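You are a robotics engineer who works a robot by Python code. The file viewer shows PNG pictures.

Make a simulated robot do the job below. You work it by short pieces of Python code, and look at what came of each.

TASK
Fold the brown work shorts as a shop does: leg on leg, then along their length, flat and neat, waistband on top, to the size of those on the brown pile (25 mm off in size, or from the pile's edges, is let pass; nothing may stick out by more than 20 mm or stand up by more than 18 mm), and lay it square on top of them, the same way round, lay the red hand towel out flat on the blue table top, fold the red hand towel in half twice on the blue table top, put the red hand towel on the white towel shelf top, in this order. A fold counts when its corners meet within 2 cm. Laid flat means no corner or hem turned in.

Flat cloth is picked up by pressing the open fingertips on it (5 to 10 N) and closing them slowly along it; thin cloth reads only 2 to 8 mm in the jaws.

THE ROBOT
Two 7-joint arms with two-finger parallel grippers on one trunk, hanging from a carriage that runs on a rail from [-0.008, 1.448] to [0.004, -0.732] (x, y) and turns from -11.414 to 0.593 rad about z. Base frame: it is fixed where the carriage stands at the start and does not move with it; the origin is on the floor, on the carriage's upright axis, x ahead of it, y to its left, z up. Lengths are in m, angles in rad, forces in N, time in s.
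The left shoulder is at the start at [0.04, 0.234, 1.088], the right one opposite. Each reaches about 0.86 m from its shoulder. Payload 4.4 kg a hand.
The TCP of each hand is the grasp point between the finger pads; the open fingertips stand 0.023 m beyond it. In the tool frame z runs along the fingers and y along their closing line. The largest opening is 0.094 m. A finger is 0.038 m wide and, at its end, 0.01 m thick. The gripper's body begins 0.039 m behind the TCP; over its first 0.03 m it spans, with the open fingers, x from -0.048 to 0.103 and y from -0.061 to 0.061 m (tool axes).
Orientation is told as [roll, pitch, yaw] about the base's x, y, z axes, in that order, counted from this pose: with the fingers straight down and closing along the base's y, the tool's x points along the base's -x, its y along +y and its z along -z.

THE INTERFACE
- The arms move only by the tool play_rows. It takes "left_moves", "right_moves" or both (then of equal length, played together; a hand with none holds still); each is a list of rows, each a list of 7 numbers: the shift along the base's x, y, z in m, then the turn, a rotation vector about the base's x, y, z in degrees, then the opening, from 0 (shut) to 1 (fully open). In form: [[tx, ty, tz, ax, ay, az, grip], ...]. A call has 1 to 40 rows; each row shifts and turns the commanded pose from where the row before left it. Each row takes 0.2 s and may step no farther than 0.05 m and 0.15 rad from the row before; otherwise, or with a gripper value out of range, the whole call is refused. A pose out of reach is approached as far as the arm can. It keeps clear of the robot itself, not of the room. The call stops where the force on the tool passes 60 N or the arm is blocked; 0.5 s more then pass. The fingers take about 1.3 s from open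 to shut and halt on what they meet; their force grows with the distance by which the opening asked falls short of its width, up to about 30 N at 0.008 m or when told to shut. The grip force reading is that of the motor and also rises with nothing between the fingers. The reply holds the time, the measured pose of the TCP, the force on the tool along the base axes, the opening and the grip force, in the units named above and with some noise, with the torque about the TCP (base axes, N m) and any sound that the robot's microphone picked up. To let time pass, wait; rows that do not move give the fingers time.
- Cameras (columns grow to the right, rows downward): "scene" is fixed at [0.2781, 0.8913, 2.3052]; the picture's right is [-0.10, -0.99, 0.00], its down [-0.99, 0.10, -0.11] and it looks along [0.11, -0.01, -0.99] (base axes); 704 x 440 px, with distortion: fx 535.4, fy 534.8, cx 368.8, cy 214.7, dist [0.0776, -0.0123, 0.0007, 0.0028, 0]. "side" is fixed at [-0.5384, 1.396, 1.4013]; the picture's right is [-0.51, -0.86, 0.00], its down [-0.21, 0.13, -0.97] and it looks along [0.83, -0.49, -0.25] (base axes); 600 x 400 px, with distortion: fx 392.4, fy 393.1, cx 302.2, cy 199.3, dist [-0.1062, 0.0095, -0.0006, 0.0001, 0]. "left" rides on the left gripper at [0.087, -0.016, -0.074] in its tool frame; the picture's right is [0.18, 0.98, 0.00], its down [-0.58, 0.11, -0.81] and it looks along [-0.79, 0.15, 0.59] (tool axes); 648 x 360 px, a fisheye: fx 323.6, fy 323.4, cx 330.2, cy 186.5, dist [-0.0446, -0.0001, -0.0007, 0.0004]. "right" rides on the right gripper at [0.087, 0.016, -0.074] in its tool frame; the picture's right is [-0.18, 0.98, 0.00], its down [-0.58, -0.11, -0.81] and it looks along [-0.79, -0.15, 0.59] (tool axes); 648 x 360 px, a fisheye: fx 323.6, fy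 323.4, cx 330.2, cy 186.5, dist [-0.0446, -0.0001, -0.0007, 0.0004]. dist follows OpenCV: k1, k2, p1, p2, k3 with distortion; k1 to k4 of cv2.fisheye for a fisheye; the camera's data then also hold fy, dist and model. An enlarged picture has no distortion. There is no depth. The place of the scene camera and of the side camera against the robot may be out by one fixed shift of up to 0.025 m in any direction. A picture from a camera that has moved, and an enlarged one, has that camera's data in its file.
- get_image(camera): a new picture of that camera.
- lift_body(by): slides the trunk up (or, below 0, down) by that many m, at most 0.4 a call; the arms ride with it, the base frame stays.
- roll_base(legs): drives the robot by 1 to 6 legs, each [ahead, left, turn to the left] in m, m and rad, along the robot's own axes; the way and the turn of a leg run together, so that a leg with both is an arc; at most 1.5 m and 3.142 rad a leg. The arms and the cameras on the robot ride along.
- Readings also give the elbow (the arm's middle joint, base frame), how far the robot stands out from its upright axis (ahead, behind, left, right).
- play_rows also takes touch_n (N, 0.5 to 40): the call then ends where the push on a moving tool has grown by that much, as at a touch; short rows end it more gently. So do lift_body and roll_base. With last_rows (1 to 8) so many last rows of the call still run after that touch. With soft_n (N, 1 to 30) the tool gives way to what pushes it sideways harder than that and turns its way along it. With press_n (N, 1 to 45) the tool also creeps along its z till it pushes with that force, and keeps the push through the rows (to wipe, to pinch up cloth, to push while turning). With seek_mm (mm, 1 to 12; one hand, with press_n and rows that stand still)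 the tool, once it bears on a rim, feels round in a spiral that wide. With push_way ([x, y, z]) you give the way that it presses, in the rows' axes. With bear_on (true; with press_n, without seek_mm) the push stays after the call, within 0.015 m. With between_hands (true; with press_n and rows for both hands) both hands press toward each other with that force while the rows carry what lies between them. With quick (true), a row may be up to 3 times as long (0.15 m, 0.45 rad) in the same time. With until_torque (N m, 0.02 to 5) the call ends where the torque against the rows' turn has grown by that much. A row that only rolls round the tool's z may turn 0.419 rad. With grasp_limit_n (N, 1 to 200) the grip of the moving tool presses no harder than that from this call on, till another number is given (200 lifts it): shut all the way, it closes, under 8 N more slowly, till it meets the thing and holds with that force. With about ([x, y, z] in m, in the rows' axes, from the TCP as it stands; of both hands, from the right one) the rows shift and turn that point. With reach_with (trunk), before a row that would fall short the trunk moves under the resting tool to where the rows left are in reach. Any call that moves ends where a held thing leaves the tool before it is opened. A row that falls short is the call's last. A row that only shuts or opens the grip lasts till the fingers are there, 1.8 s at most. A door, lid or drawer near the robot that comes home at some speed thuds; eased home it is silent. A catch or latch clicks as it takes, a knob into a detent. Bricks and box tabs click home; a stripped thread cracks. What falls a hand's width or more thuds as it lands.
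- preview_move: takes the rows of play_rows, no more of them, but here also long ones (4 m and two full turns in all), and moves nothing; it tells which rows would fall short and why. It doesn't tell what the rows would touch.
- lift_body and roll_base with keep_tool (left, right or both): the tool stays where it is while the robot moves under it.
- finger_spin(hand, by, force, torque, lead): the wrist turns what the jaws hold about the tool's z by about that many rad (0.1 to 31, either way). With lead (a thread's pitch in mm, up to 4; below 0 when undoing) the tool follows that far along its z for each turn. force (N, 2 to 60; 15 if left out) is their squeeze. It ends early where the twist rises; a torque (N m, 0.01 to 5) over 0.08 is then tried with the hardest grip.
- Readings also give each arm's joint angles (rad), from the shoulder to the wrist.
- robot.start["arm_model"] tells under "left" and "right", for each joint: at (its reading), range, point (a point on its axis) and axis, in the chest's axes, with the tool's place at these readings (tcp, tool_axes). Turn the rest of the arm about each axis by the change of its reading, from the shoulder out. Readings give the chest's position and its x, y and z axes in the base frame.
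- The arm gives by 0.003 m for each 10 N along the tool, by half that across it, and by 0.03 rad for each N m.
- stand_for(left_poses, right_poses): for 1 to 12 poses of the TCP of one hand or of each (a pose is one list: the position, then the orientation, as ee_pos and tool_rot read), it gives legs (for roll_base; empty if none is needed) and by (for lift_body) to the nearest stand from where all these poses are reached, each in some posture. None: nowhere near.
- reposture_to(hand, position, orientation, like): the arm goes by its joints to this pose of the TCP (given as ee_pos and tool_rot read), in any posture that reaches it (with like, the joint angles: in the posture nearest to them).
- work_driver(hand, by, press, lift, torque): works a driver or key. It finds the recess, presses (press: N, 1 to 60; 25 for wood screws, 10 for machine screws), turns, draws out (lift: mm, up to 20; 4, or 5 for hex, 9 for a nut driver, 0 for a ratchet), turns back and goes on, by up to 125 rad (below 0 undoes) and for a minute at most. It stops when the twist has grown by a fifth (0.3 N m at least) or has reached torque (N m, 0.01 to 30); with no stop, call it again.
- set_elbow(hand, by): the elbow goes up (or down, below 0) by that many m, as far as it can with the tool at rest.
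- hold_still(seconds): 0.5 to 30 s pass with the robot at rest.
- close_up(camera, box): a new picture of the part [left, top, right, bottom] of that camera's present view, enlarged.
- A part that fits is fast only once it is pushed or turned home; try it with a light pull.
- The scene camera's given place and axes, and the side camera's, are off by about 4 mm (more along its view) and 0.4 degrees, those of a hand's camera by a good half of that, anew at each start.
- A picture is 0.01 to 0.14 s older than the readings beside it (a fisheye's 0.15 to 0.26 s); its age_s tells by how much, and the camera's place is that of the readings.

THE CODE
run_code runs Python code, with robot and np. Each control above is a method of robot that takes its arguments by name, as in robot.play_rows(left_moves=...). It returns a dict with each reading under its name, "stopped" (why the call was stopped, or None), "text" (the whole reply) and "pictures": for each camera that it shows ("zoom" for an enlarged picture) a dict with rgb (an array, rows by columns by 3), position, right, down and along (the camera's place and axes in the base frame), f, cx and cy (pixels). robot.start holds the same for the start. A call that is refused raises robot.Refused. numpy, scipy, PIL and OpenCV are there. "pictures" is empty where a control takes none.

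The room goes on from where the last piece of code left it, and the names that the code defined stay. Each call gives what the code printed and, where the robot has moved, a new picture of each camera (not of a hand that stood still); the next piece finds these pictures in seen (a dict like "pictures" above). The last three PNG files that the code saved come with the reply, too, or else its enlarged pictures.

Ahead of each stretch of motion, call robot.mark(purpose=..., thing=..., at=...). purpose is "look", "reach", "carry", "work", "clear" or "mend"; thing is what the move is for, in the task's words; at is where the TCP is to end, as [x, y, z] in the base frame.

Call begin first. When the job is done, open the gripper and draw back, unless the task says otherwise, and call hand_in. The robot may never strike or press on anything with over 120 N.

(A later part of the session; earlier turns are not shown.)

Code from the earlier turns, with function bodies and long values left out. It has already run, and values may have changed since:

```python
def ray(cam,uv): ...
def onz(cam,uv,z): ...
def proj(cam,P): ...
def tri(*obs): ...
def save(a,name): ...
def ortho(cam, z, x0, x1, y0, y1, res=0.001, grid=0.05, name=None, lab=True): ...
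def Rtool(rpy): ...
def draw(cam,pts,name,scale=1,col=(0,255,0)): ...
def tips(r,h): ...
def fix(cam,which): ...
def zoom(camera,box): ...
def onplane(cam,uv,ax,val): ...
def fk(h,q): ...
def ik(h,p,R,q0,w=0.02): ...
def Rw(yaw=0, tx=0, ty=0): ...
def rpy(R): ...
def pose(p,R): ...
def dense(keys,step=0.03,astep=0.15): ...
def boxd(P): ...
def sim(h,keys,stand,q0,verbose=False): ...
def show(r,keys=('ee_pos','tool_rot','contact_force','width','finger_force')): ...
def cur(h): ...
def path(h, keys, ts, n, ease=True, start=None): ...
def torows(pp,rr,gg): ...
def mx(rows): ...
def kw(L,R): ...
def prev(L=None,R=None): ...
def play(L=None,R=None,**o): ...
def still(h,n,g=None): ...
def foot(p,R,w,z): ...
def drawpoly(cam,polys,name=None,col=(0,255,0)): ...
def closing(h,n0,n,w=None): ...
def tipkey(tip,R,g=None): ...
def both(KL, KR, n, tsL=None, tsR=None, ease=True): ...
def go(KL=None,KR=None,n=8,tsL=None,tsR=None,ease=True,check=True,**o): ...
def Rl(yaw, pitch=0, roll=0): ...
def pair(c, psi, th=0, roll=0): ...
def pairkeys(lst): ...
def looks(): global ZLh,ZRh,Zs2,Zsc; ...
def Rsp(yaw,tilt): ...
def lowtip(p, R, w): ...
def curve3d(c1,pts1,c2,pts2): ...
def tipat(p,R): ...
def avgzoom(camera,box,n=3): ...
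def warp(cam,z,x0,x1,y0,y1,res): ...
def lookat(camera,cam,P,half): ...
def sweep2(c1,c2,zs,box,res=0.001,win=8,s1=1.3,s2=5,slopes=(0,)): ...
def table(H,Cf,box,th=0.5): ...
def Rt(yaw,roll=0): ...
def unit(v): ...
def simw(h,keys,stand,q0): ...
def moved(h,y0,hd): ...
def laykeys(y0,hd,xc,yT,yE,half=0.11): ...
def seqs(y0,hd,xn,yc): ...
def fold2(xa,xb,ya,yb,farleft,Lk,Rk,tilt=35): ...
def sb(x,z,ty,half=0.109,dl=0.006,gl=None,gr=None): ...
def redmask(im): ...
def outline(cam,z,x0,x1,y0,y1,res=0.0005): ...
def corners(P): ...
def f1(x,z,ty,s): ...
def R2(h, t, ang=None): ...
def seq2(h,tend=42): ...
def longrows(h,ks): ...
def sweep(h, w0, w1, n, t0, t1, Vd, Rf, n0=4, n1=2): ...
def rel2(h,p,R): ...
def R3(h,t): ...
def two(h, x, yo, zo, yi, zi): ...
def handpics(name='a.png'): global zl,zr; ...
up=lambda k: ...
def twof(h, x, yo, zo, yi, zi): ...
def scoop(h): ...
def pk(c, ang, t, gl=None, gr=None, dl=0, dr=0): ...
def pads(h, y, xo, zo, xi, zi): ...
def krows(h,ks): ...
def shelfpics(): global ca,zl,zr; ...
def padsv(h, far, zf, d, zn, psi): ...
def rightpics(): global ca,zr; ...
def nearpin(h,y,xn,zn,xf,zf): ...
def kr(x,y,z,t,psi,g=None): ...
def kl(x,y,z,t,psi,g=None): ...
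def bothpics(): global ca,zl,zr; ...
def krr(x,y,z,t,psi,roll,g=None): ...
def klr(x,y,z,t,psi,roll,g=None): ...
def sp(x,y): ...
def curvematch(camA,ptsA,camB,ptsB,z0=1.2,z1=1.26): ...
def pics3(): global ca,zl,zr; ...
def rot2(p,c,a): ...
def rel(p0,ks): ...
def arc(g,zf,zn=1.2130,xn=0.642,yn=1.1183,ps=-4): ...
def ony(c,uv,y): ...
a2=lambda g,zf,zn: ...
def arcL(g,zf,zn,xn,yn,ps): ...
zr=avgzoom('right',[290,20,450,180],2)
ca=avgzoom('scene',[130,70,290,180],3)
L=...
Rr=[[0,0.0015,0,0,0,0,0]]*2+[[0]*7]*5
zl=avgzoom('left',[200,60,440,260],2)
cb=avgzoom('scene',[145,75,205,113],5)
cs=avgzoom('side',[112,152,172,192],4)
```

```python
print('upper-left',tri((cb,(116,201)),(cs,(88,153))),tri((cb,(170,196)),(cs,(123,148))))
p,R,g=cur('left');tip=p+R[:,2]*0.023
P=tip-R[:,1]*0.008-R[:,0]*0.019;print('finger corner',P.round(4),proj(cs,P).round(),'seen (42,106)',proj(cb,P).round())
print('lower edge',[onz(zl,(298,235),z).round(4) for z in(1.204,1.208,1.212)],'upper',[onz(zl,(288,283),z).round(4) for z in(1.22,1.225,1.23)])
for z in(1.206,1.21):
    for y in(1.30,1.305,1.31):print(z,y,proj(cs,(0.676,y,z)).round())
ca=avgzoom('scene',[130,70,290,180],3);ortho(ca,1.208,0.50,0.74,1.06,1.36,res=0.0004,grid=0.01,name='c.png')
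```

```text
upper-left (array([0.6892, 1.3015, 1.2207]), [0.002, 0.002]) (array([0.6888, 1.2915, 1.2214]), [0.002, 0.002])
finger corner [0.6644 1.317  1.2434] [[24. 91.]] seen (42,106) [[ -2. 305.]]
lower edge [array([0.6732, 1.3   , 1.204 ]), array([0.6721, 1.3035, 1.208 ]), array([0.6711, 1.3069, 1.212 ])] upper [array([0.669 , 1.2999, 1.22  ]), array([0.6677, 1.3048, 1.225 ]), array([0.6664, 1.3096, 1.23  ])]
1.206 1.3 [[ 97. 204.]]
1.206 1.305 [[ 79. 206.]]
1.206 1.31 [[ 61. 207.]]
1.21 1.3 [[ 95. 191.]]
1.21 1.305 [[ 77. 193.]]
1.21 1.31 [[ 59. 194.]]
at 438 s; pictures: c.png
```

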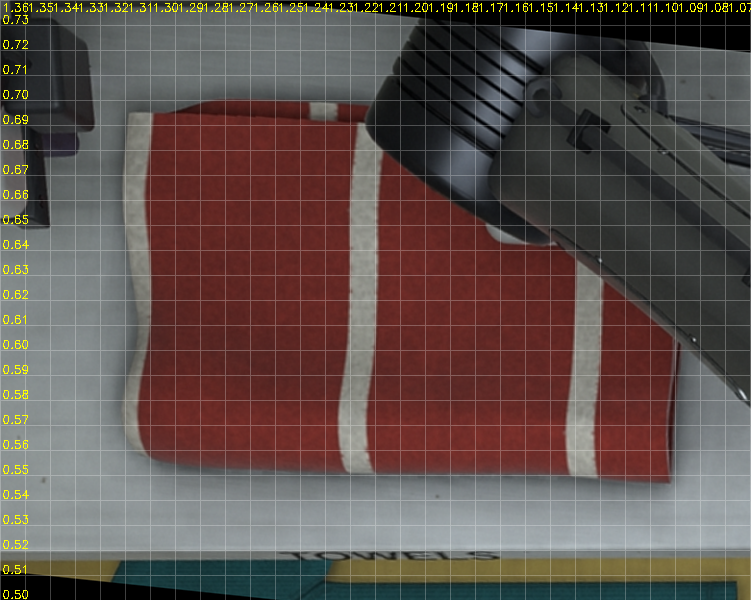

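```python
robot.mark(purpose='clear',thing='red hand towel',at=[0.665,1.11,1.285])
pR,RR,gR=cur('right')
KR=[(pR+[0.0015,0,0.008],RR,0.0),(pR+[0.002,0,0.03],RR,0.0),krr(0.675,1.108,1.265,14,-2,0,0.06)]
r=go(None,KR,n=12,tsR=[0.25,0.52,1])
zr=avgzoom('right',[230,0,410,180],3);save(np.clip(zr['rgb']*1.4,0,255),'b.png');zrA=zr
cs2=avgzoom('side',[170,152,215,182],5);save(np.clip(cs2['rgb']*1.7,0,255),'c.png')
```

```text
t 441.1 stopped None
  left [0.6677, 1.3355, 1.2677] [0.161, 0.028, -1.534] [-1.4, -2.2, 0.4] 0.0 23.8 q [1.274, 0.3, -1.285, 1.112, 1.094, -1.524, -0.775] el [0.386, 1.533, 1.424]
  right [0.6695, 1.1084, 1.2865] [-0.248, -0.003, 1.532] [-0.8, -0.7, -0.7] 0.0603 0.1 q [1.672, 0.295, -2.018, 1.194, 1.614, -1.072, -0.611] el [0.4, 0.901, 1.546]
  base [-0.0075, 1.2186, 0.001] chest [-0.0068, 1.2169, 1.5226]
   ["right joints allow a turn about the tool's z of: [3.665, -2.269]"]
at 441 s; pictures: scene, right, side, b.png, c.png
```

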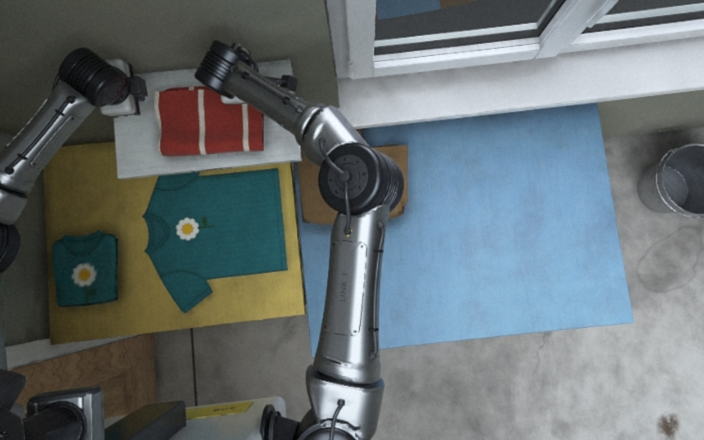

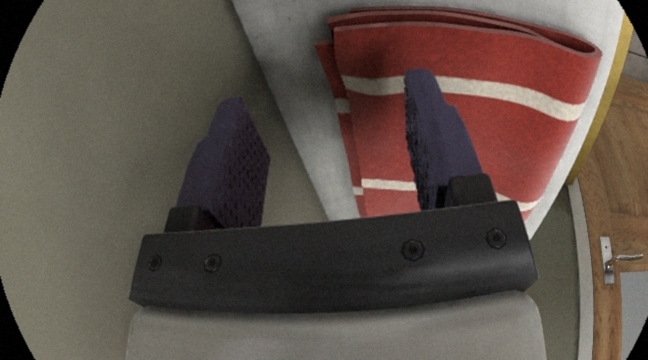

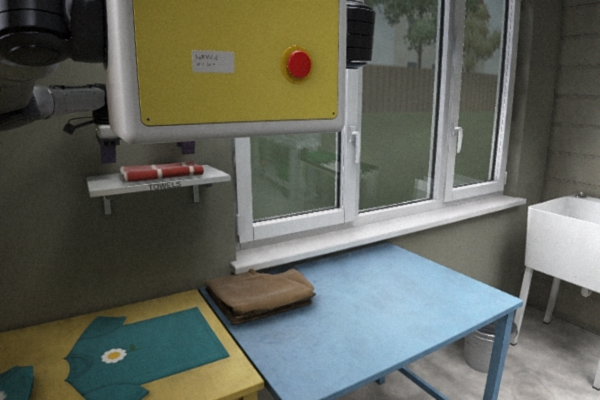

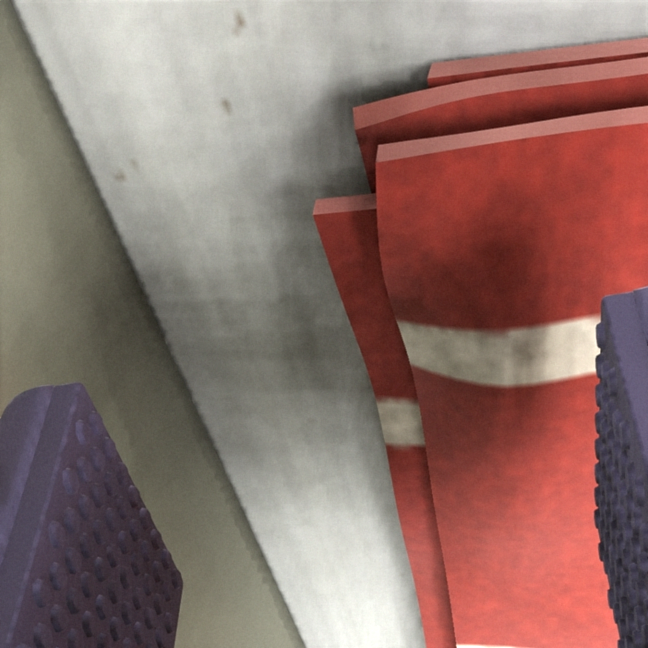

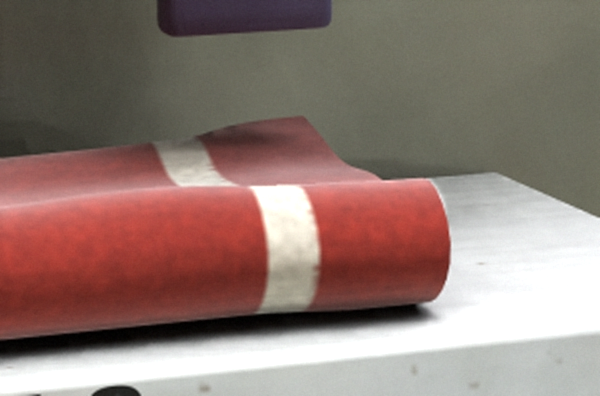

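```python
k=krr(0.625,1.055,1.272,16,-4,0,0.094)
robot.mark(purpose='clear',thing='red hand towel',at=[float(x) for x in k[0]])
r=go(None,[k],n=6,tsR=[1])
ir=robot.get_image(camera='right')['pictures']['right'];uv=proj(ir,(0.685,1.10,1.215))[0];print(uv)
bx=[int(uv[0]-45),max(0,int(uv[1]-45)),int(uv[0]+45),max(0,int(uv[1]-45))+90]
zr=avgzoom('right',bx,3);save(np.clip(zr['rgb']*1.4,0,255),'b.png');zrB=zr
```

```text
t 442.8 stopped None
  left [0.6677, 1.3356, 1.2677] [0.161, 0.028, -1.534] [-1.4, -2.5, 0.6] 0.0 24.1 q [1.274, 0.3, -1.283, 1.112, 1.096, -1.524, -0.775] el [0.386, 1.534, 1.423]
  right [0.6183, 1.056, 1.2945] [-0.274, 0.005, 1.501] [-0.3, -0.4, -0.2] 0.094 0.0 q [1.768, 0.483, -2.089, 1.522, 1.508, -1.037, -0.428] el [0.374, 0.833, 1.574]
  base [-0.0075, 1.2186, 0.001] chest [-0.0068, 1.2169, 1.5219]
   ["right joints allow a turn about the tool's z of: [3.491, -2.443]"]
[285.032  113.3467]
at 443 s; pictures: scene, right, side, b.png
```

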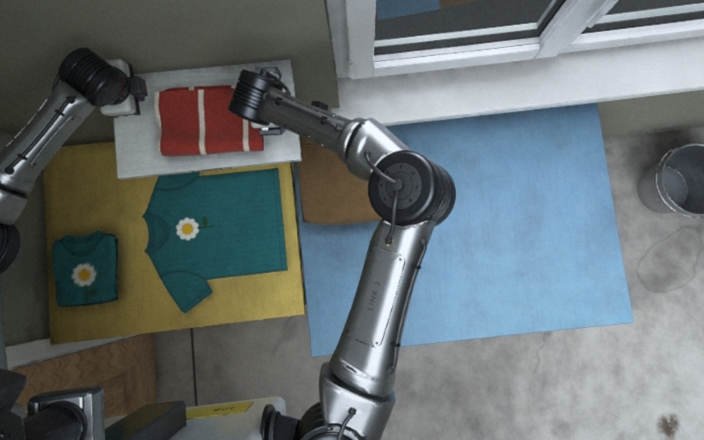

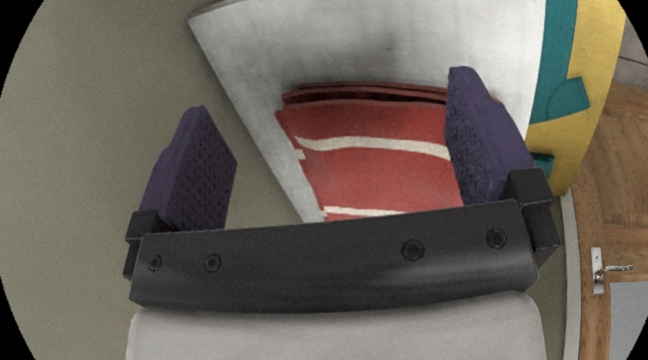

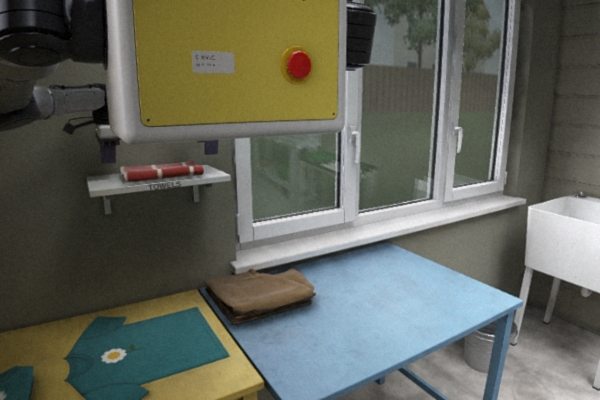

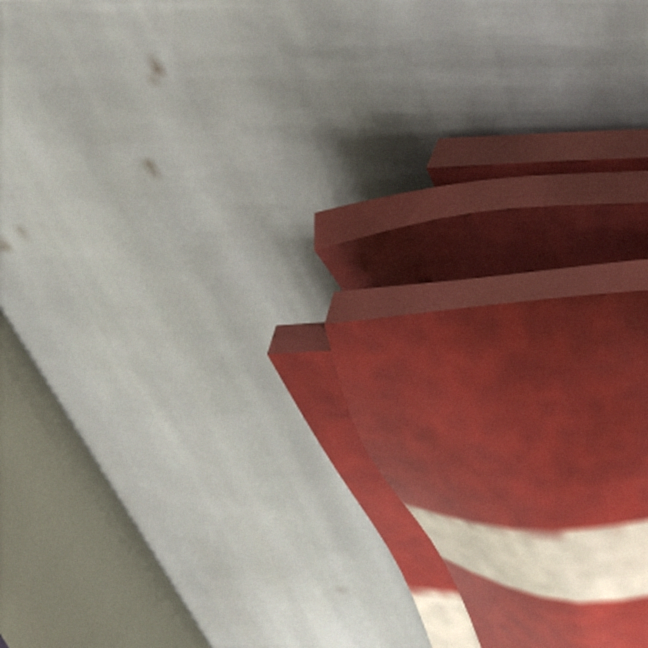

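```python
C={}
for nm,ua,ub in[('speck1',(240,21),(157,68)),('speck2',(227,106),(150,168)),('L1t',(427,81),(427,167)),('L1b',(431,63),(438,139)),('L2t',(356,130),(314,248)),('L2b',(353,107),(315,213)),('L3t',(313,214),(267,353)),('L3b',(316,200),(276,326)),('L4t',(376,162),(326,322)),('L4b',(378,145),(336,292))]:
    C[nm],res=tri((zrA,ua),(zrB,ub));print(nm,C[nm],res)
M={n:(C[n+'t']+C[n+'b'])/2 for n in('L1','L2','L3','L4')}
import itertools
for a,b in itertools.combinations(M,2):print(a,b,'xy %.1f  3d %.1f'%(1000*np.linalg.norm((M[a]-M[b])[:2]),1000*np.linalg.norm(M[a]-M[b])))
```

```text
speck1 [0.7031 1.0765 1.1994] [0.0002, 0.0002]
speck2 [0.7095 1.0881 1.1998] [0.0001, 0.0001]
L1t [0.6742 1.0864 1.2042] [0.0001, 0.0001]
L1b [0.6741 1.0855 1.2008] [0.0003, 0.0003]
L2t [0.6827 1.087  1.2154] [0.0001, 0.0001]
L2b [0.6837 1.0856 1.2117] [0.0003, 0.0003]
L3t [0.6915 1.0974 1.2185] [0.0002, 0.0002]
L3b [0.6922 1.0975 1.2143] [0.0002, 0.0002]
L4t [0.6765 1.0862 1.2272] [0.0002, 0.0002]
L4b [0.6771 1.086  1.223 ] [0.0003, 0.0003]
L1 L2 xy 9.1  3d 14.3
L1 L3 xy 21.1  3d 25.3
L1 L4 xy 2.7  3d 22.8
L2 L3 xy 14.1  3d 14.4
L2 L4 xy 6.4  3d 13.2
L3 L4 xy 18.9  3d 20.8
at 443 s; pictures: none, as the robot has not moved
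```

```python
kp=arc(0.0435,1.2185,1.2128,0.658,1.119,-2)
print([(kp[0]+kp[1]@np.array(q)).round(4) for q in[(-0.02,-0.061,-0.039),(0.02,-0.061,-0.039)]])
robot.mark(purpose='mend',thing='red hand towel',at=[float(x) for x in kp[0]])
KR=[(kp[0]+[-0.012,-0.012,0.038],kp[1],0.05),(kp[0]+[0,0,0.02],kp[1],kp[2]),kp]
KL=[klr(0.63,1.305,1.262,7,2,0,0.0),klr(0.606,1.279,1.24,5,0,0,0.0),klr(0.606,1.279,1.2135,4,0,0,0.0)]
r=go(KL,KR,n=15,tsL=[0.35,0.65,1],tsR=[0.4,0.68,1]);LASTR=kp
zr=avgzoom('right',[220,20,400,200],2);save(np.clip(zr['rgb']*1.7,0,255),'b.png');zrA=zr
cs2=avgzoom('side',[112,140,215,195],4);save(np.clip(cs2['rgb']*1.6,0,255),'c.png')
```

```text
[array([0.7326, 1.1364, 1.2851]), array([0.7312, 1.0964, 1.2851])]
t 446.1 stopped None
  left [0.6048, 1.2786, 1.2383] [0.075, 0.005, -1.576] [-2.6, -1.9, 4.7] 0.0 23.2 q [1.206, 0.281, -1.314, 1.286, 1.127, -1.571, -0.625] el [0.38, 1.526, 1.398]
  right [0.6773, 1.1183, 1.2401] [-0.129, -0.003, 1.538] [-2.5, -2.0, 8.0] 0.0439 0.1 q [1.562, 0.201, -1.995, 0.969, 1.719, -1.124, -0.771] el [0.406, 0.936, 1.506]
  base [-0.0075, 1.2186, 0.001] chest [-0.0065, 1.2168, 1.5226]
   ["left joints allow a turn about the tool's z of: [2.443, -4.363]", "right joints allow a turn about the tool's z of: [3.84, -2.094]"]
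at 446 s; pictures: scene, right, left, side, b.png, c.png
```

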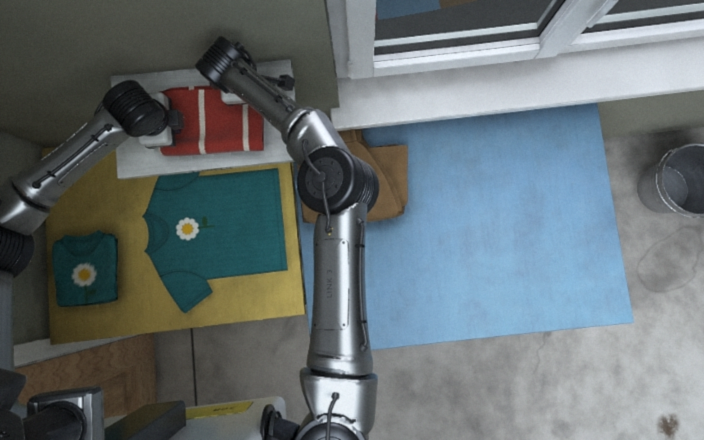

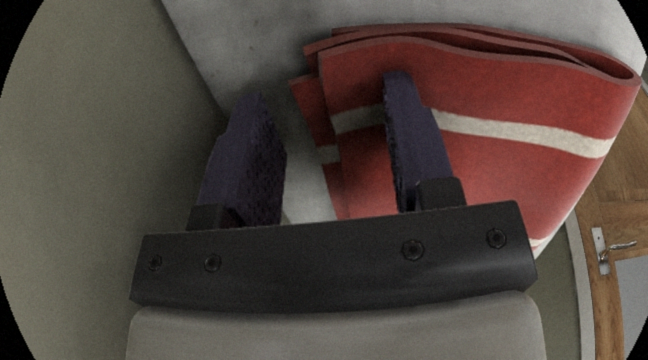

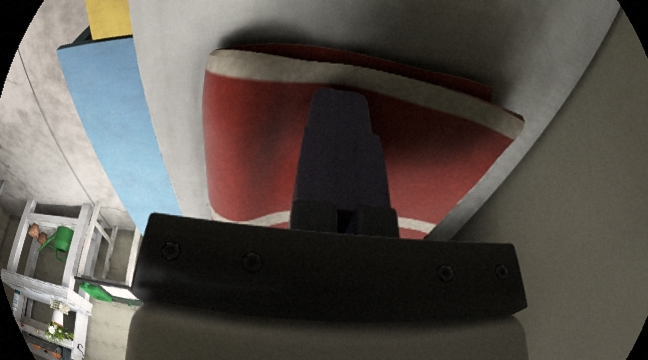

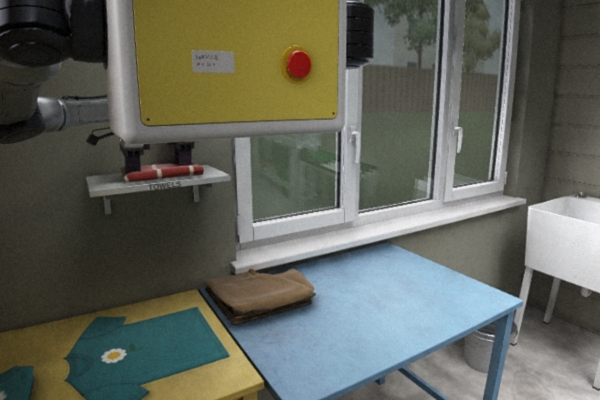

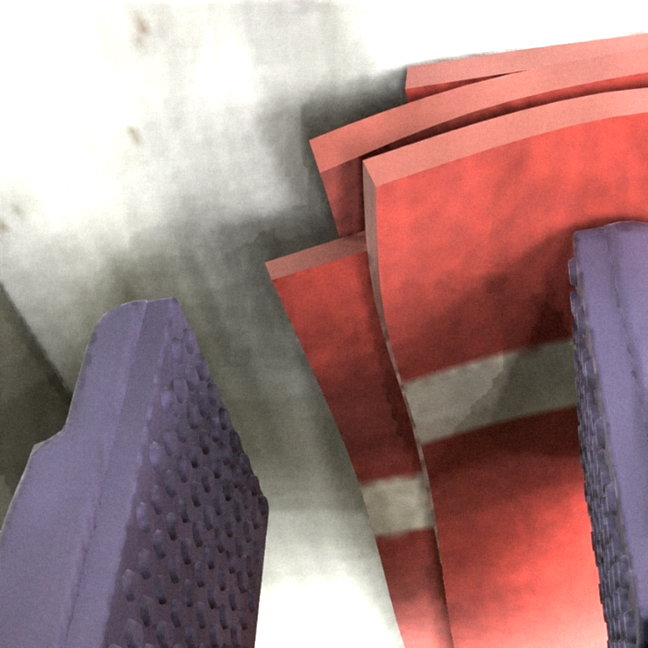

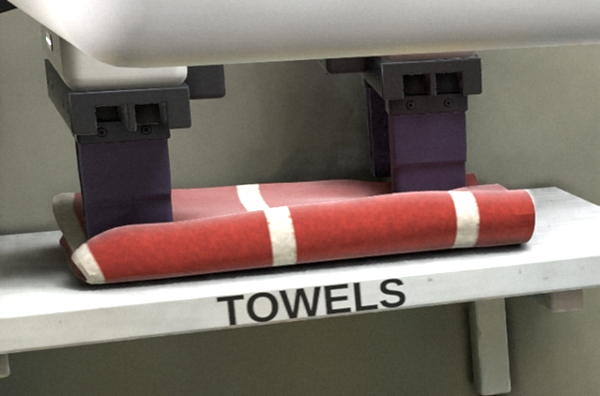

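```python
for nm,uv,zs in [('L1 bot',(407,67),(1.1975,1.2)),('L2 top',(320,172),(1.207,1.211,1.215)),('L3 top',(272,281),(1.211,1.214,1.218,1.222)),('L4 top',(376,187),(1.216,1.22,1.224)),('L3 stripe',(359,484),(1.207,1.21,1.214,1.218)),('L3 stripe b',(375,537),(1.207,1.21,1.214,1.218)),('L4 stripe',(406,383),(1.214,1.218,1.222))]:
    print(nm,[onz(zr,uv,z).round(4).tolist() for z in zs])
p,R,g=cur('right');tip=p+R[:,2]*0.023
print('far',tip-R[:,1]*0.022,'near',tip+R[:,1]*0.022)
zl=avgzoom('left',[420,50,560,190],2);save(np.clip(zl['rgb']*2.4,0,255),'a.png')
```

```text
L1 bot [[0.6743, 1.086, 1.1975], [0.6737, 1.0849, 1.2]]
L2 top [[0.6846, 1.0916, 1.207], [0.6832, 1.0893, 1.211], [0.6818, 1.087, 1.215]]
L3 top [[0.6933, 1.1024, 1.211], [0.6919, 1.1003, 1.214], [0.6901, 1.0975, 1.218], [0.6883, 1.0947, 1.222]]
L4 top [[0.6759, 1.089, 1.216], [0.6748, 1.0866, 1.22], [0.6736, 1.0842, 1.224]]
L3 stripe [[0.6936, 1.144, 1.207], [0.6923, 1.1407, 1.21], [0.6905, 1.1364, 1.214], [0.6888, 1.1321, 1.218]]
L3 stripe b [[0.6942, 1.1572, 1.207], [0.6929, 1.1536, 1.21], [0.6911, 1.1488, 1.214], [0.6894, 1.144, 1.218]]
L4 stripe [[0.6793, 1.1179, 1.214], [0.678, 1.1143, 1.218], [0.6767, 1.1108, 1.222]]
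far [0.7021 1.1175 1.2201] near [0.6585 1.119  1.2145]
at 446 s; pictures: a.png
```

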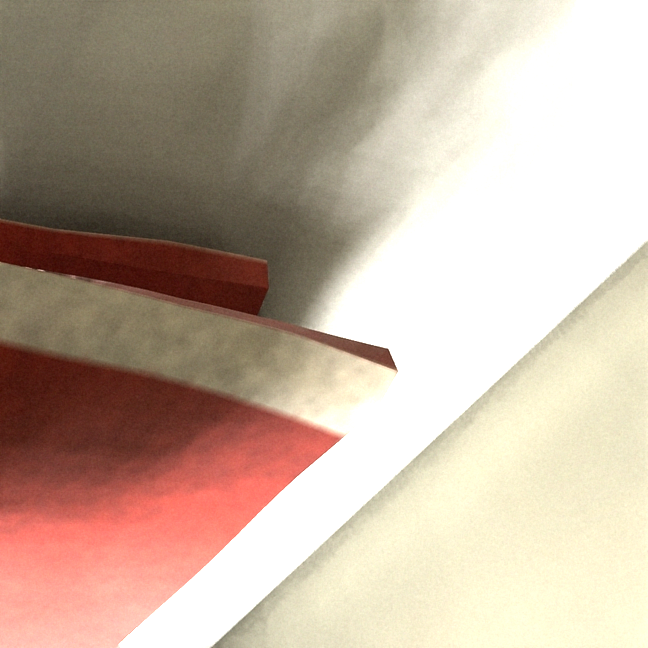

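```python
A=lambda g,zf,zn,xn:arc(g,zf,zn,xn,1.119,-2)
ks=[A(0.0435,1.2175,1.2128,0.656),A(0.0435,1.216,1.2128,0.6525),A(0.0435,1.214,1.2128,0.649),A(0.0435,1.212,1.2128,0.647),A(0.0395,1.2098,1.2128,0.647),A(0.0395,1.2085,1.2128,0.647),A(0.036,1.2083,1.2128,0.647),A(0.0325,1.2085,1.2128,0.647),A(0.029,1.209,1.2128,0.647),A(0.0255,1.2098,1.2128,0.647),A(0.0255,1.2098,1.2128,0.647)]
print([(k[0]+k[1]@np.array((-0.02,-0.061,-0.039)))[0].round(4) for k in ks])
robot.mark(purpose='mend',thing='red hand towel',at=[float(x) for x in ks[-1][0]])
L=[[0,0,-0.001,0,0,0,0]]+[[0]*7]*10
r=play(L,rel(LASTR,ks));LASTR=ks[-1]
zr=avgzoom('right',[220,0,420,200],2);save(np.clip(zr['rgb']*1.7,0,255),'b.png')
```

```text
[np.float64(0.7322), np.float64(0.7311), np.float64(0.7307), np.float64(0.7315), np.float64(0.7329), np.float64(0.7347), np.float64(0.7338), np.float64(0.7324), np.float64(0.7306), np.float64(0.7282), np.float64(0.7282)]
t 448.5 stopped None
  left [0.6051, 1.2785, 1.2379] [0.068, 0.007, -1.576] [-1.5, -1.6, 3.8] 0.0 23.4 q [1.204, 0.278, -1.312, 1.281, 1.133, -1.574, -0.63] el [0.38, 1.525, 1.398]
  right [0.6639, 1.1183, 1.2357] [0.122, -0.007, 1.539] [1.0, 0.5, 5.6] 0.0254 0.8 q [1.496, 0.127, -1.916, 0.745, 1.866, -1.372, -0.958] el [0.407, 0.965, 1.484]
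  base [-0.0075, 1.2186, 0.001] chest [-0.0063, 1.2169, 1.5224]
   ["left joints allow a turn about the tool's z of: [2.443, -4.363]", "right joints allow a turn about the tool's z of: [4.014, -1.92]"]
at 449 s; pictures: scene, right, side, b.png
```

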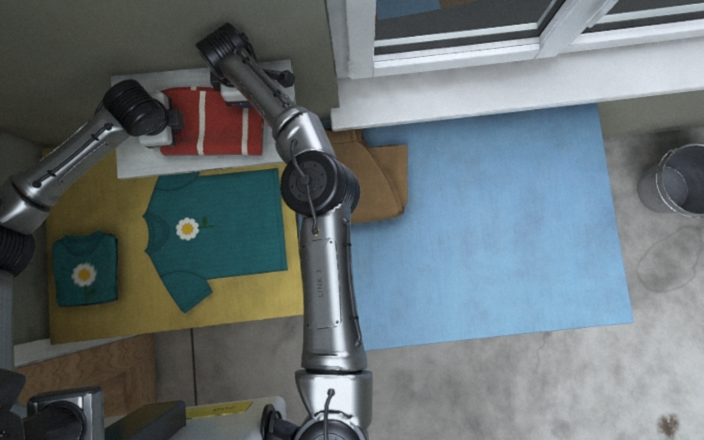

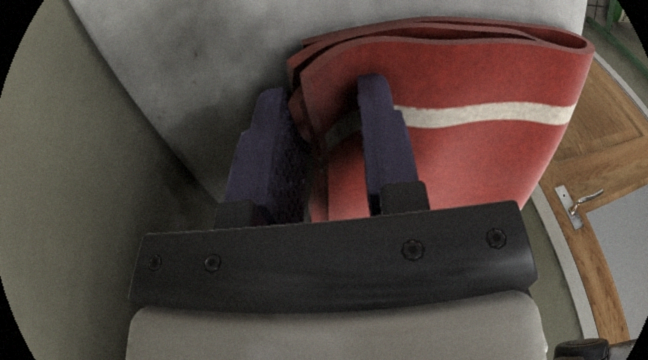

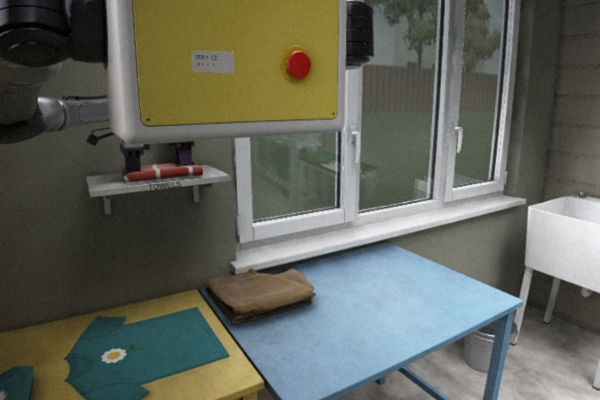

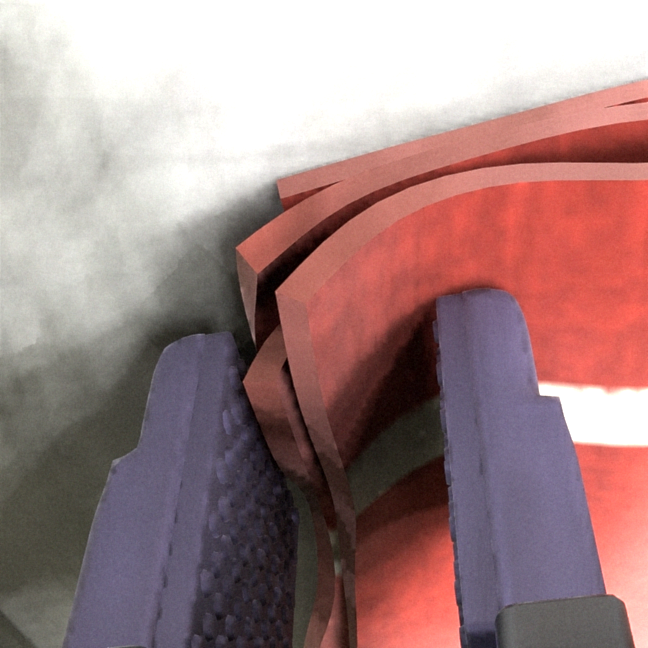

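```python
ks=[A(0.0255,1.2112,1.2150,0.647),A(0.0255,1.2135,1.2178,0.647),A(0.0255,1.2160,1.2205,0.647),A(0.0255,1.2160,1.2205,0.647)]
r=play(None,rel(LASTR,ks));LASTR=ks[-1]
zr=avgzoom('right',[240,0,600,200],2);save(np.clip(zr['rgb']*1.5,0,255),'a.png')
zr=avgzoom('right',[220,0,420,200],2);save(np.clip(zr['rgb']*1.7,0,255),'b.png')
```

```text
t 449.6 stopped None
  left [0.6049, 1.2786, 1.2379] [0.07, 0.007, -1.576] [-0.7, -2.4, 4.0] 0.0 23.3 q [1.206, 0.278, -1.312, 1.279, 1.131, -1.574, -0.63] el [0.38, 1.525, 1.398]
  right [0.6642, 1.1187, 1.241] [0.178, -0.007, 1.536] [-0.4, -2.2, 0.7] 0.0248 0.0 q [1.485, 0.089, -1.899, 0.648, 1.894, -1.449, -1.012] el [0.407, 0.979, 1.48]
  base [-0.0075, 1.2186, 0.001] chest [-0.0065, 1.2169, 1.5224]
   ["right joints allow a turn about the tool's z of: [4.014, -1.92]"]
at 450 s; pictures: scene, right, side, a.png, b.png
```

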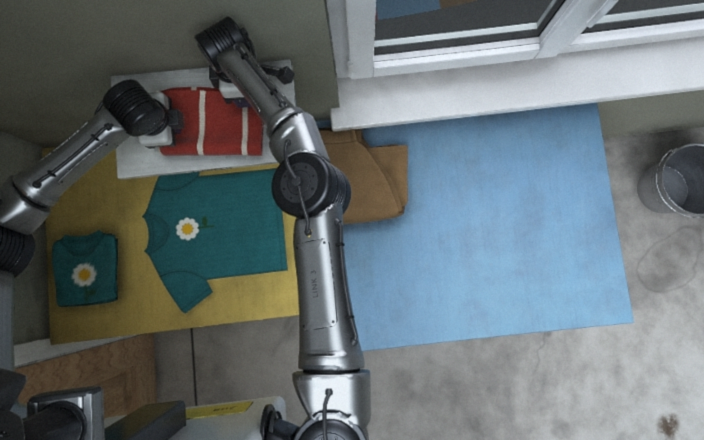

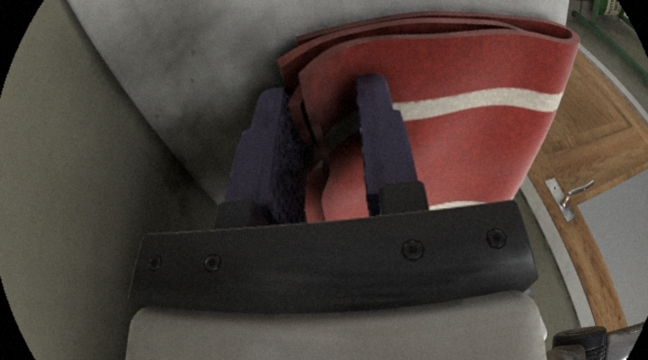

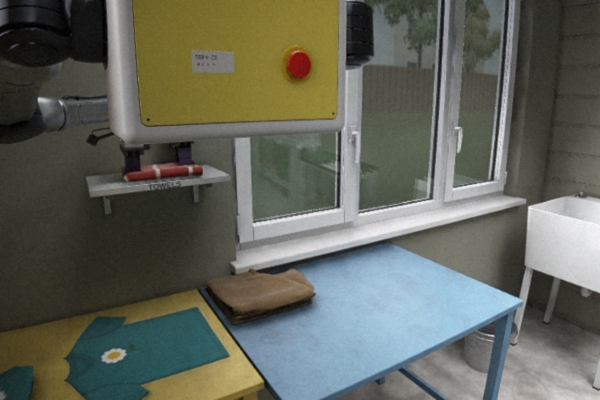

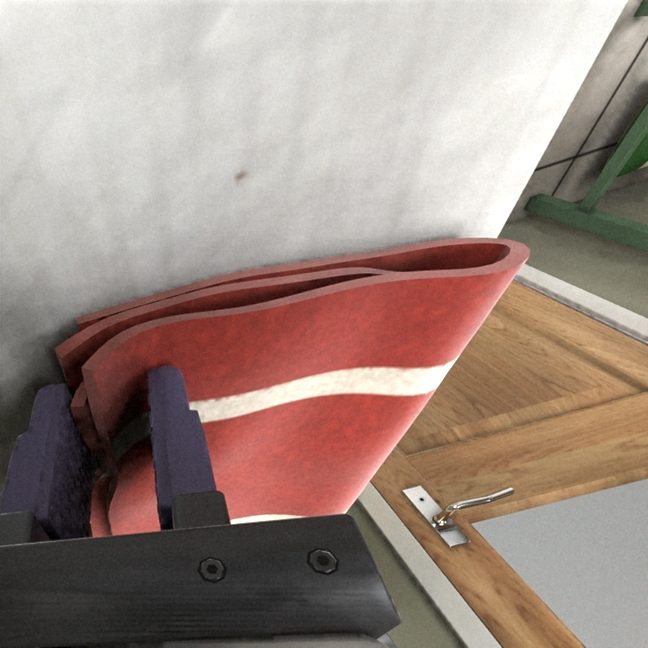

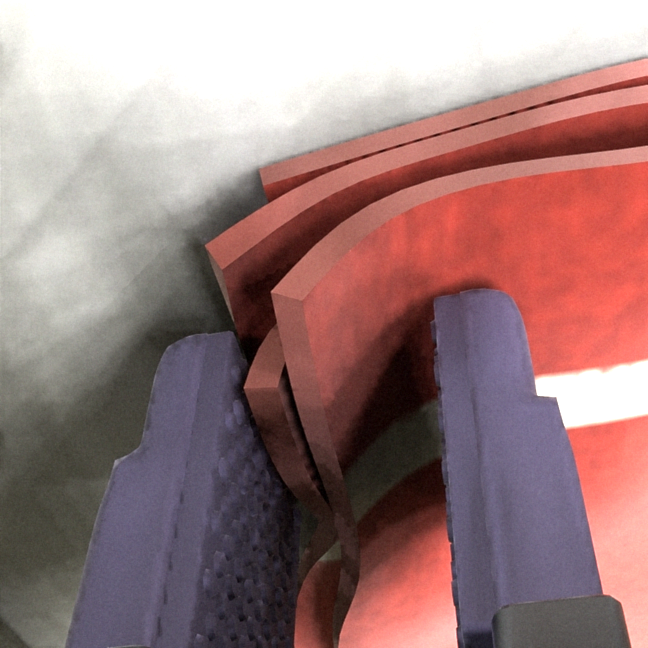

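```python
p,R,g=cur('right');tip=p+R[:,2]*0.023
far=tip-R[:,1]*0.0124;print('far',far,'near',tip+R[:,1]*0.0124)
for nm,uv in[('L3 corner',(245,388)),('L3 hem',(270,455)),('L3 hem2',(296,495)),('L4 corner',(272,292))]:
    d=ray(zr,uv)[0];n=R[:,1];t=((far-zr['position'])@n)/(d@n);P=zr['position']+d*t;print(nm,'on pad plane',P.round(4),'depth',round(float((tip-P)@R[:,2]),4),[ony(zr,uv,y).tolist() for y in(1.086,1.095,1.10)])
for nm,uv,zs in [('L1 bot',(260,171),(1.1975,1.2)),('L2 top',(220,270),(1.211,1.215,1.22))]:
    print(nm,[onz(zr,uv,z).round(4).tolist() for z in zs])
```

```text
far [0.6723 1.1186 1.2162] near [0.6479 1.1194 1.2206]
L3 corner on pad plane [0.6725 1.1039 1.2197] depth 0.0037 [[0.6688, 1.086, 1.2435], [0.6707, 1.095, 1.2316], [0.6717, 1.1, 1.2249]]
L3 hem on pad plane [0.6729 1.1164 1.2197] depth 0.0036 [[0.6674, 1.086, 1.2542], [0.6691, 1.095, 1.244], [0.67, 1.1, 1.2383]]
L3 hem2 on pad plane [0.6724 1.131  1.2142] depth -0.0021 [[0.6657, 1.086, 1.2602], [0.6671, 1.095, 1.251], [0.6678, 1.1, 1.2459]]
L4 corner on pad plane [0.6671 1.1109 1.1887] depth -0.0279 [[0.6642, 1.086, 1.2286], [0.6652, 1.095, 1.2142], [0.6658, 1.1, 1.2062]]
L1 bot [[0.6627, 1.0878, 1.1975], [0.6626, 1.0867, 1.2]]
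L2 top [[0.6709, 1.0918, 1.211], [0.6704, 1.0895, 1.215], [0.6698, 1.0867, 1.22]]
at 450 s; pictures: none, as the robot has not moved
```

```python
ks=[A(0.022,1.2155,1.2188,0.647),A(0.0185,1.2153,1.2176,0.647),A(0.015,1.2152,1.2168,0.647),A(0.0115,1.2152,1.2163,0.647),A(0.008,1.2152,1.2158,0.647)]
kk=A(0.007,1.2152,1.2157,0.647);ks+=[(kk[0],kk[1],0.0)]*2
r=play(None,rel(LASTR,ks));LASTR=ks[-1]
zr=avgzoom('right',[220,0,420,200],2);save(np.clip(zr['rgb']*1.7,0,255),'b.png')
```

```text
t 451.1 stopped None
  left [0.605, 1.2786, 1.2379] [0.07, 0.005, -1.576] [-0.8, -2.3, 5.0] 0.0 23.4 q [1.206, 0.278, -1.312, 1.281, 1.133, -1.574, -0.63] el [0.38, 1.525, 1.398]
  right [0.6533, 1.1188, 1.2398] [0.07, -0.005, 1.536] [0.6, -2.3, 3.8] 0.0052 28.7 q [1.541, 0.187, -1.962, 0.913, 1.85, -1.293, -0.857] el [0.406, 0.942, 1.499]
  base [-0.0075, 1.2186, 0.001] chest [-0.0064, 1.2169, 1.522]
   ["right joints allow a turn about the tool's z of: [4.014, -2.094]"]
at 451 s; pictures: scene, right, side, b.png
```

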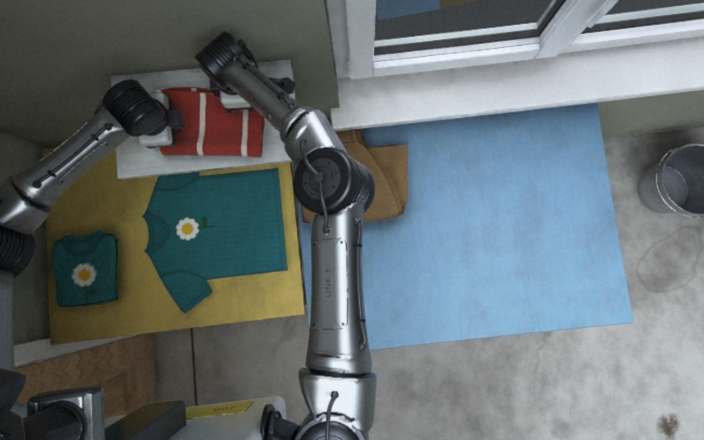

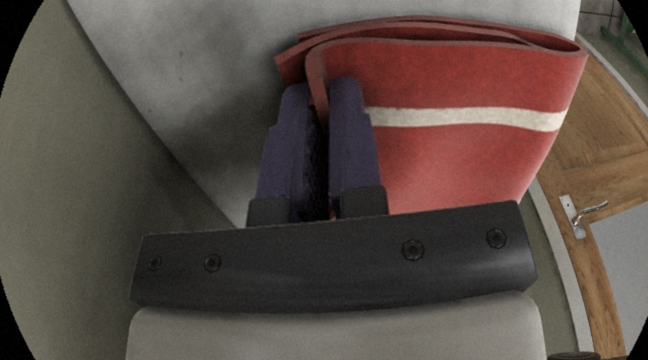

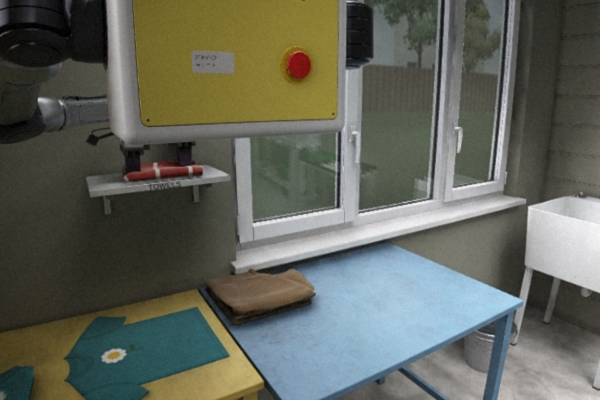

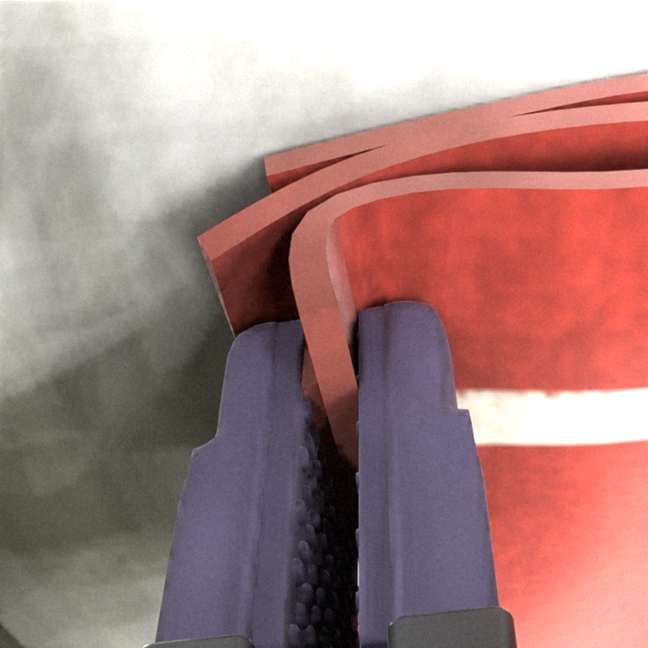

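```python
k1=krr(0.649,1.119,1.232,0,-2,0,0.0);k2=krr(0.636,1.121,1.256,4,-2,0,0.0)
robot.mark(purpose='mend',thing='red hand towel',at=[float(x) for x in k2[0]])
st=(LASTR[0],LASTR[1],0.0)
r=play(None,path('right',[k1,k2],[0.45,1],8,start=st));LASTR=k2
zr=avgzoom('right',[200,0,560,200],2);save(np.clip(zr['rgb']*1.5,0,255),'a.png')
cs2=avgzoom('side',[112,135,215,195],4);save(np.clip(cs2['rgb']*1.6,0,255),'c.png')
ca=avgzoom('scene',[130,70,290,180],3);ortho(ca,1.208,0.50,0.74,1.06,1.36,res=0.0004,grid=0.01,name='b.png')
```

```text
t 453.1 stopped None
  left [0.6049, 1.2786, 1.2378] [0.07, 0.005, -1.576] [0.4, -2.2, 4.2] 0.0 24.0 q [1.208, 0.278, -1.312, 1.283, 1.133, -1.576, -0.63] el [0.38, 1.525, 1.397]
  right [0.6354, 1.1212, 1.2792] [-0.068, -0.002, 1.539] [0.3, -2.1, 0.8] 0.005 29.1 q [1.667, 0.284, -2.004, 1.211, 1.756, -1.185, -0.653] el [0.401, 0.905, 1.543]
  base [-0.0075, 1.2186, 0.001] chest [-0.0066, 1.2169, 1.5208]
   ["right joints allow a turn about the tool's z of: [3.84, -2.269]"]
at 453 s; pictures: scene, right, side, a.png, c.png, b.png
```

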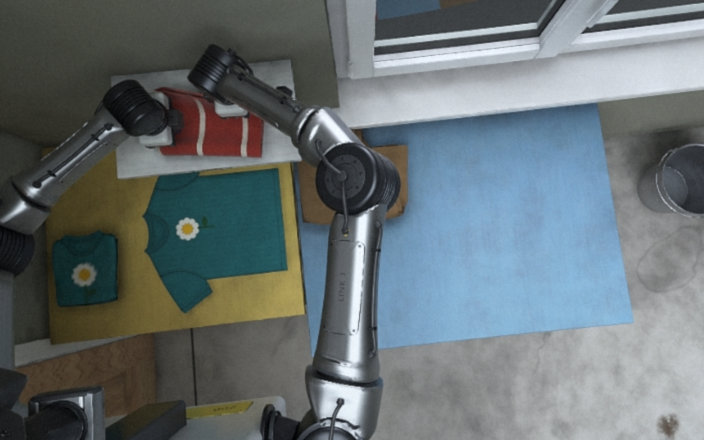

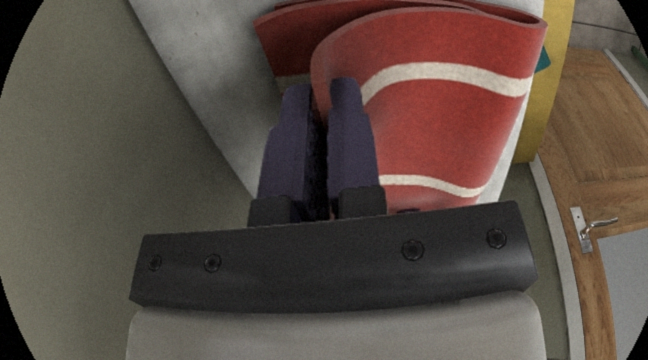

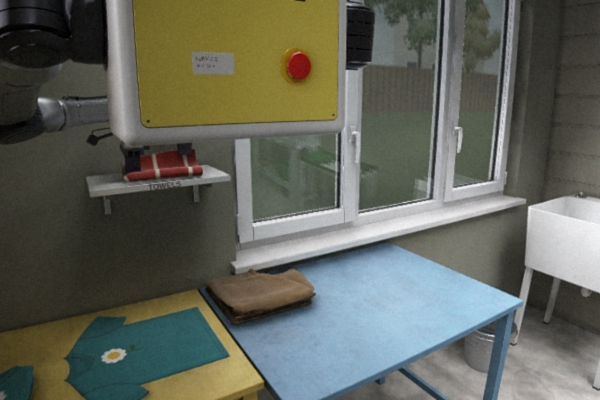

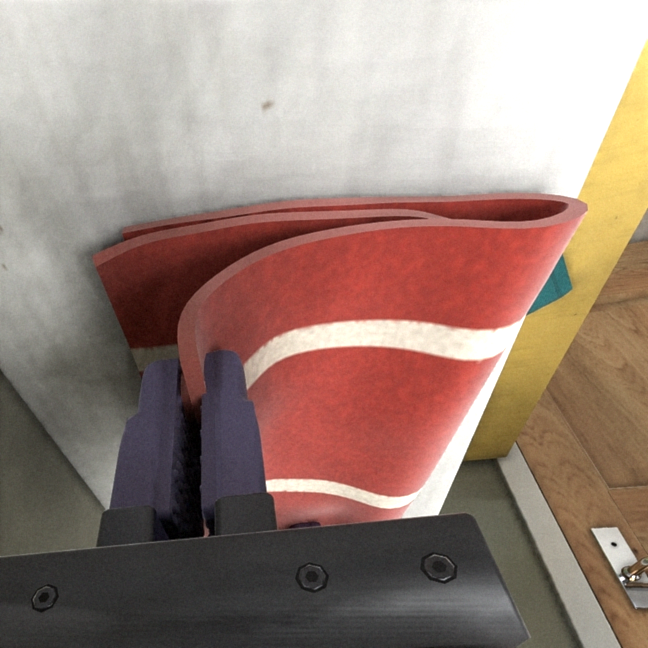

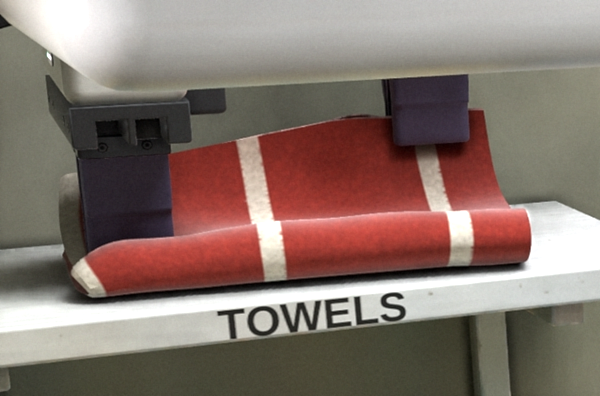

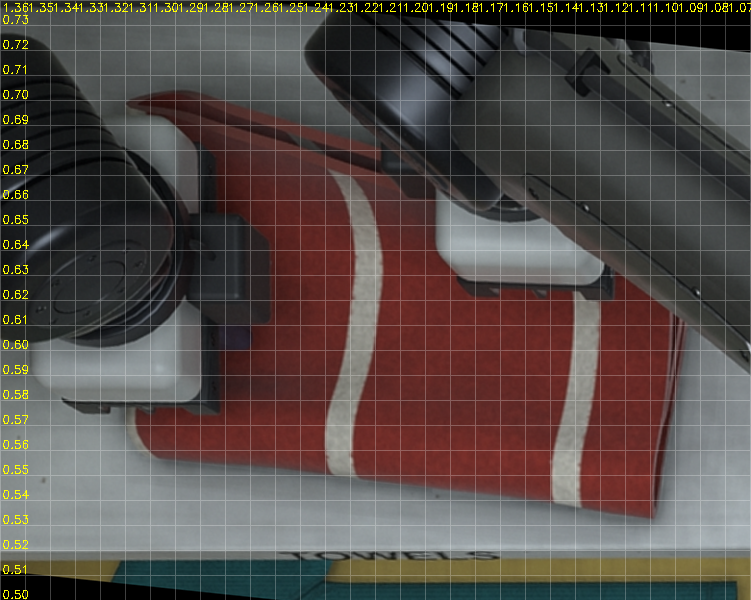

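```python
print('L1',onz(zr,(124,228),1.2).round(4),'L2',onz(zr,(95,265),1.212).round(4))
K=[krr(0.620,1.125,1.277,4,-4,0,0.0),krr(0.610,1.124,1.268,2,-5,0,0.0),krr(0.620,1.119,1.247,2,-5,0,0.0)]
robot.mark(purpose='mend',thing='red hand towel',at=[float(x) for x in K[-1][0]])
Rr=path('right',K,[0.38,0.62,1],12,start=(LASTR[0],LASTR[1],0.0));L=[[0,0,-0.001,0,0,0,0]]*2+[[0]*7]*10
r=play(L,Rr);LASTR=K[-1]
zr=avgzoom('right',[200,0,560,200],2);save(np.clip(zr['rgb']*1.5,0,255),'a.png')
cs2=avgzoom('side',[112,135,215,195],4);save(np.clip(cs2['rgb']*1.6,0,255),'c.png')
ca=avgzoom('scene',[130,70,290,180],3);ortho(ca,1.208,0.50,0.74,1.06,1.36,res=0.0004,grid=0.01,name='b.png')
```

```text
L1 [0.66   1.0857 1.2   ] L2 [0.6701 1.0904 1.212 ]
t 455.8 stopped None
  left [0.605, 1.2785, 1.2367] [0.07, 0.005, -1.576] [0.3, -2.2, 5.5] 0.0 23.6 q [1.206, 0.278, -1.312, 1.281, 1.131, -1.574, -0.63] el [0.38, 1.525, 1.397]
  right [0.6199, 1.1188, 1.27] [-0.035, -0.003, 1.485] [-0.9, -1.2, 2.3] 0.005 29.3 q [1.653, 0.309, -1.993, 1.262, 1.747, -1.199, -0.574] el [0.399, 0.896, 1.538]
  base [-0.0075, 1.2186, 0.001] chest [-0.0065, 1.217, 1.5208]
   ["left joints allow a turn about the tool's z of: [2.443, -4.363]", "right joints allow a turn about the tool's z of: [3.665, -2.443]"]
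at 456 s; pictures: scene, right, side, a.png, c.png, b.png
```

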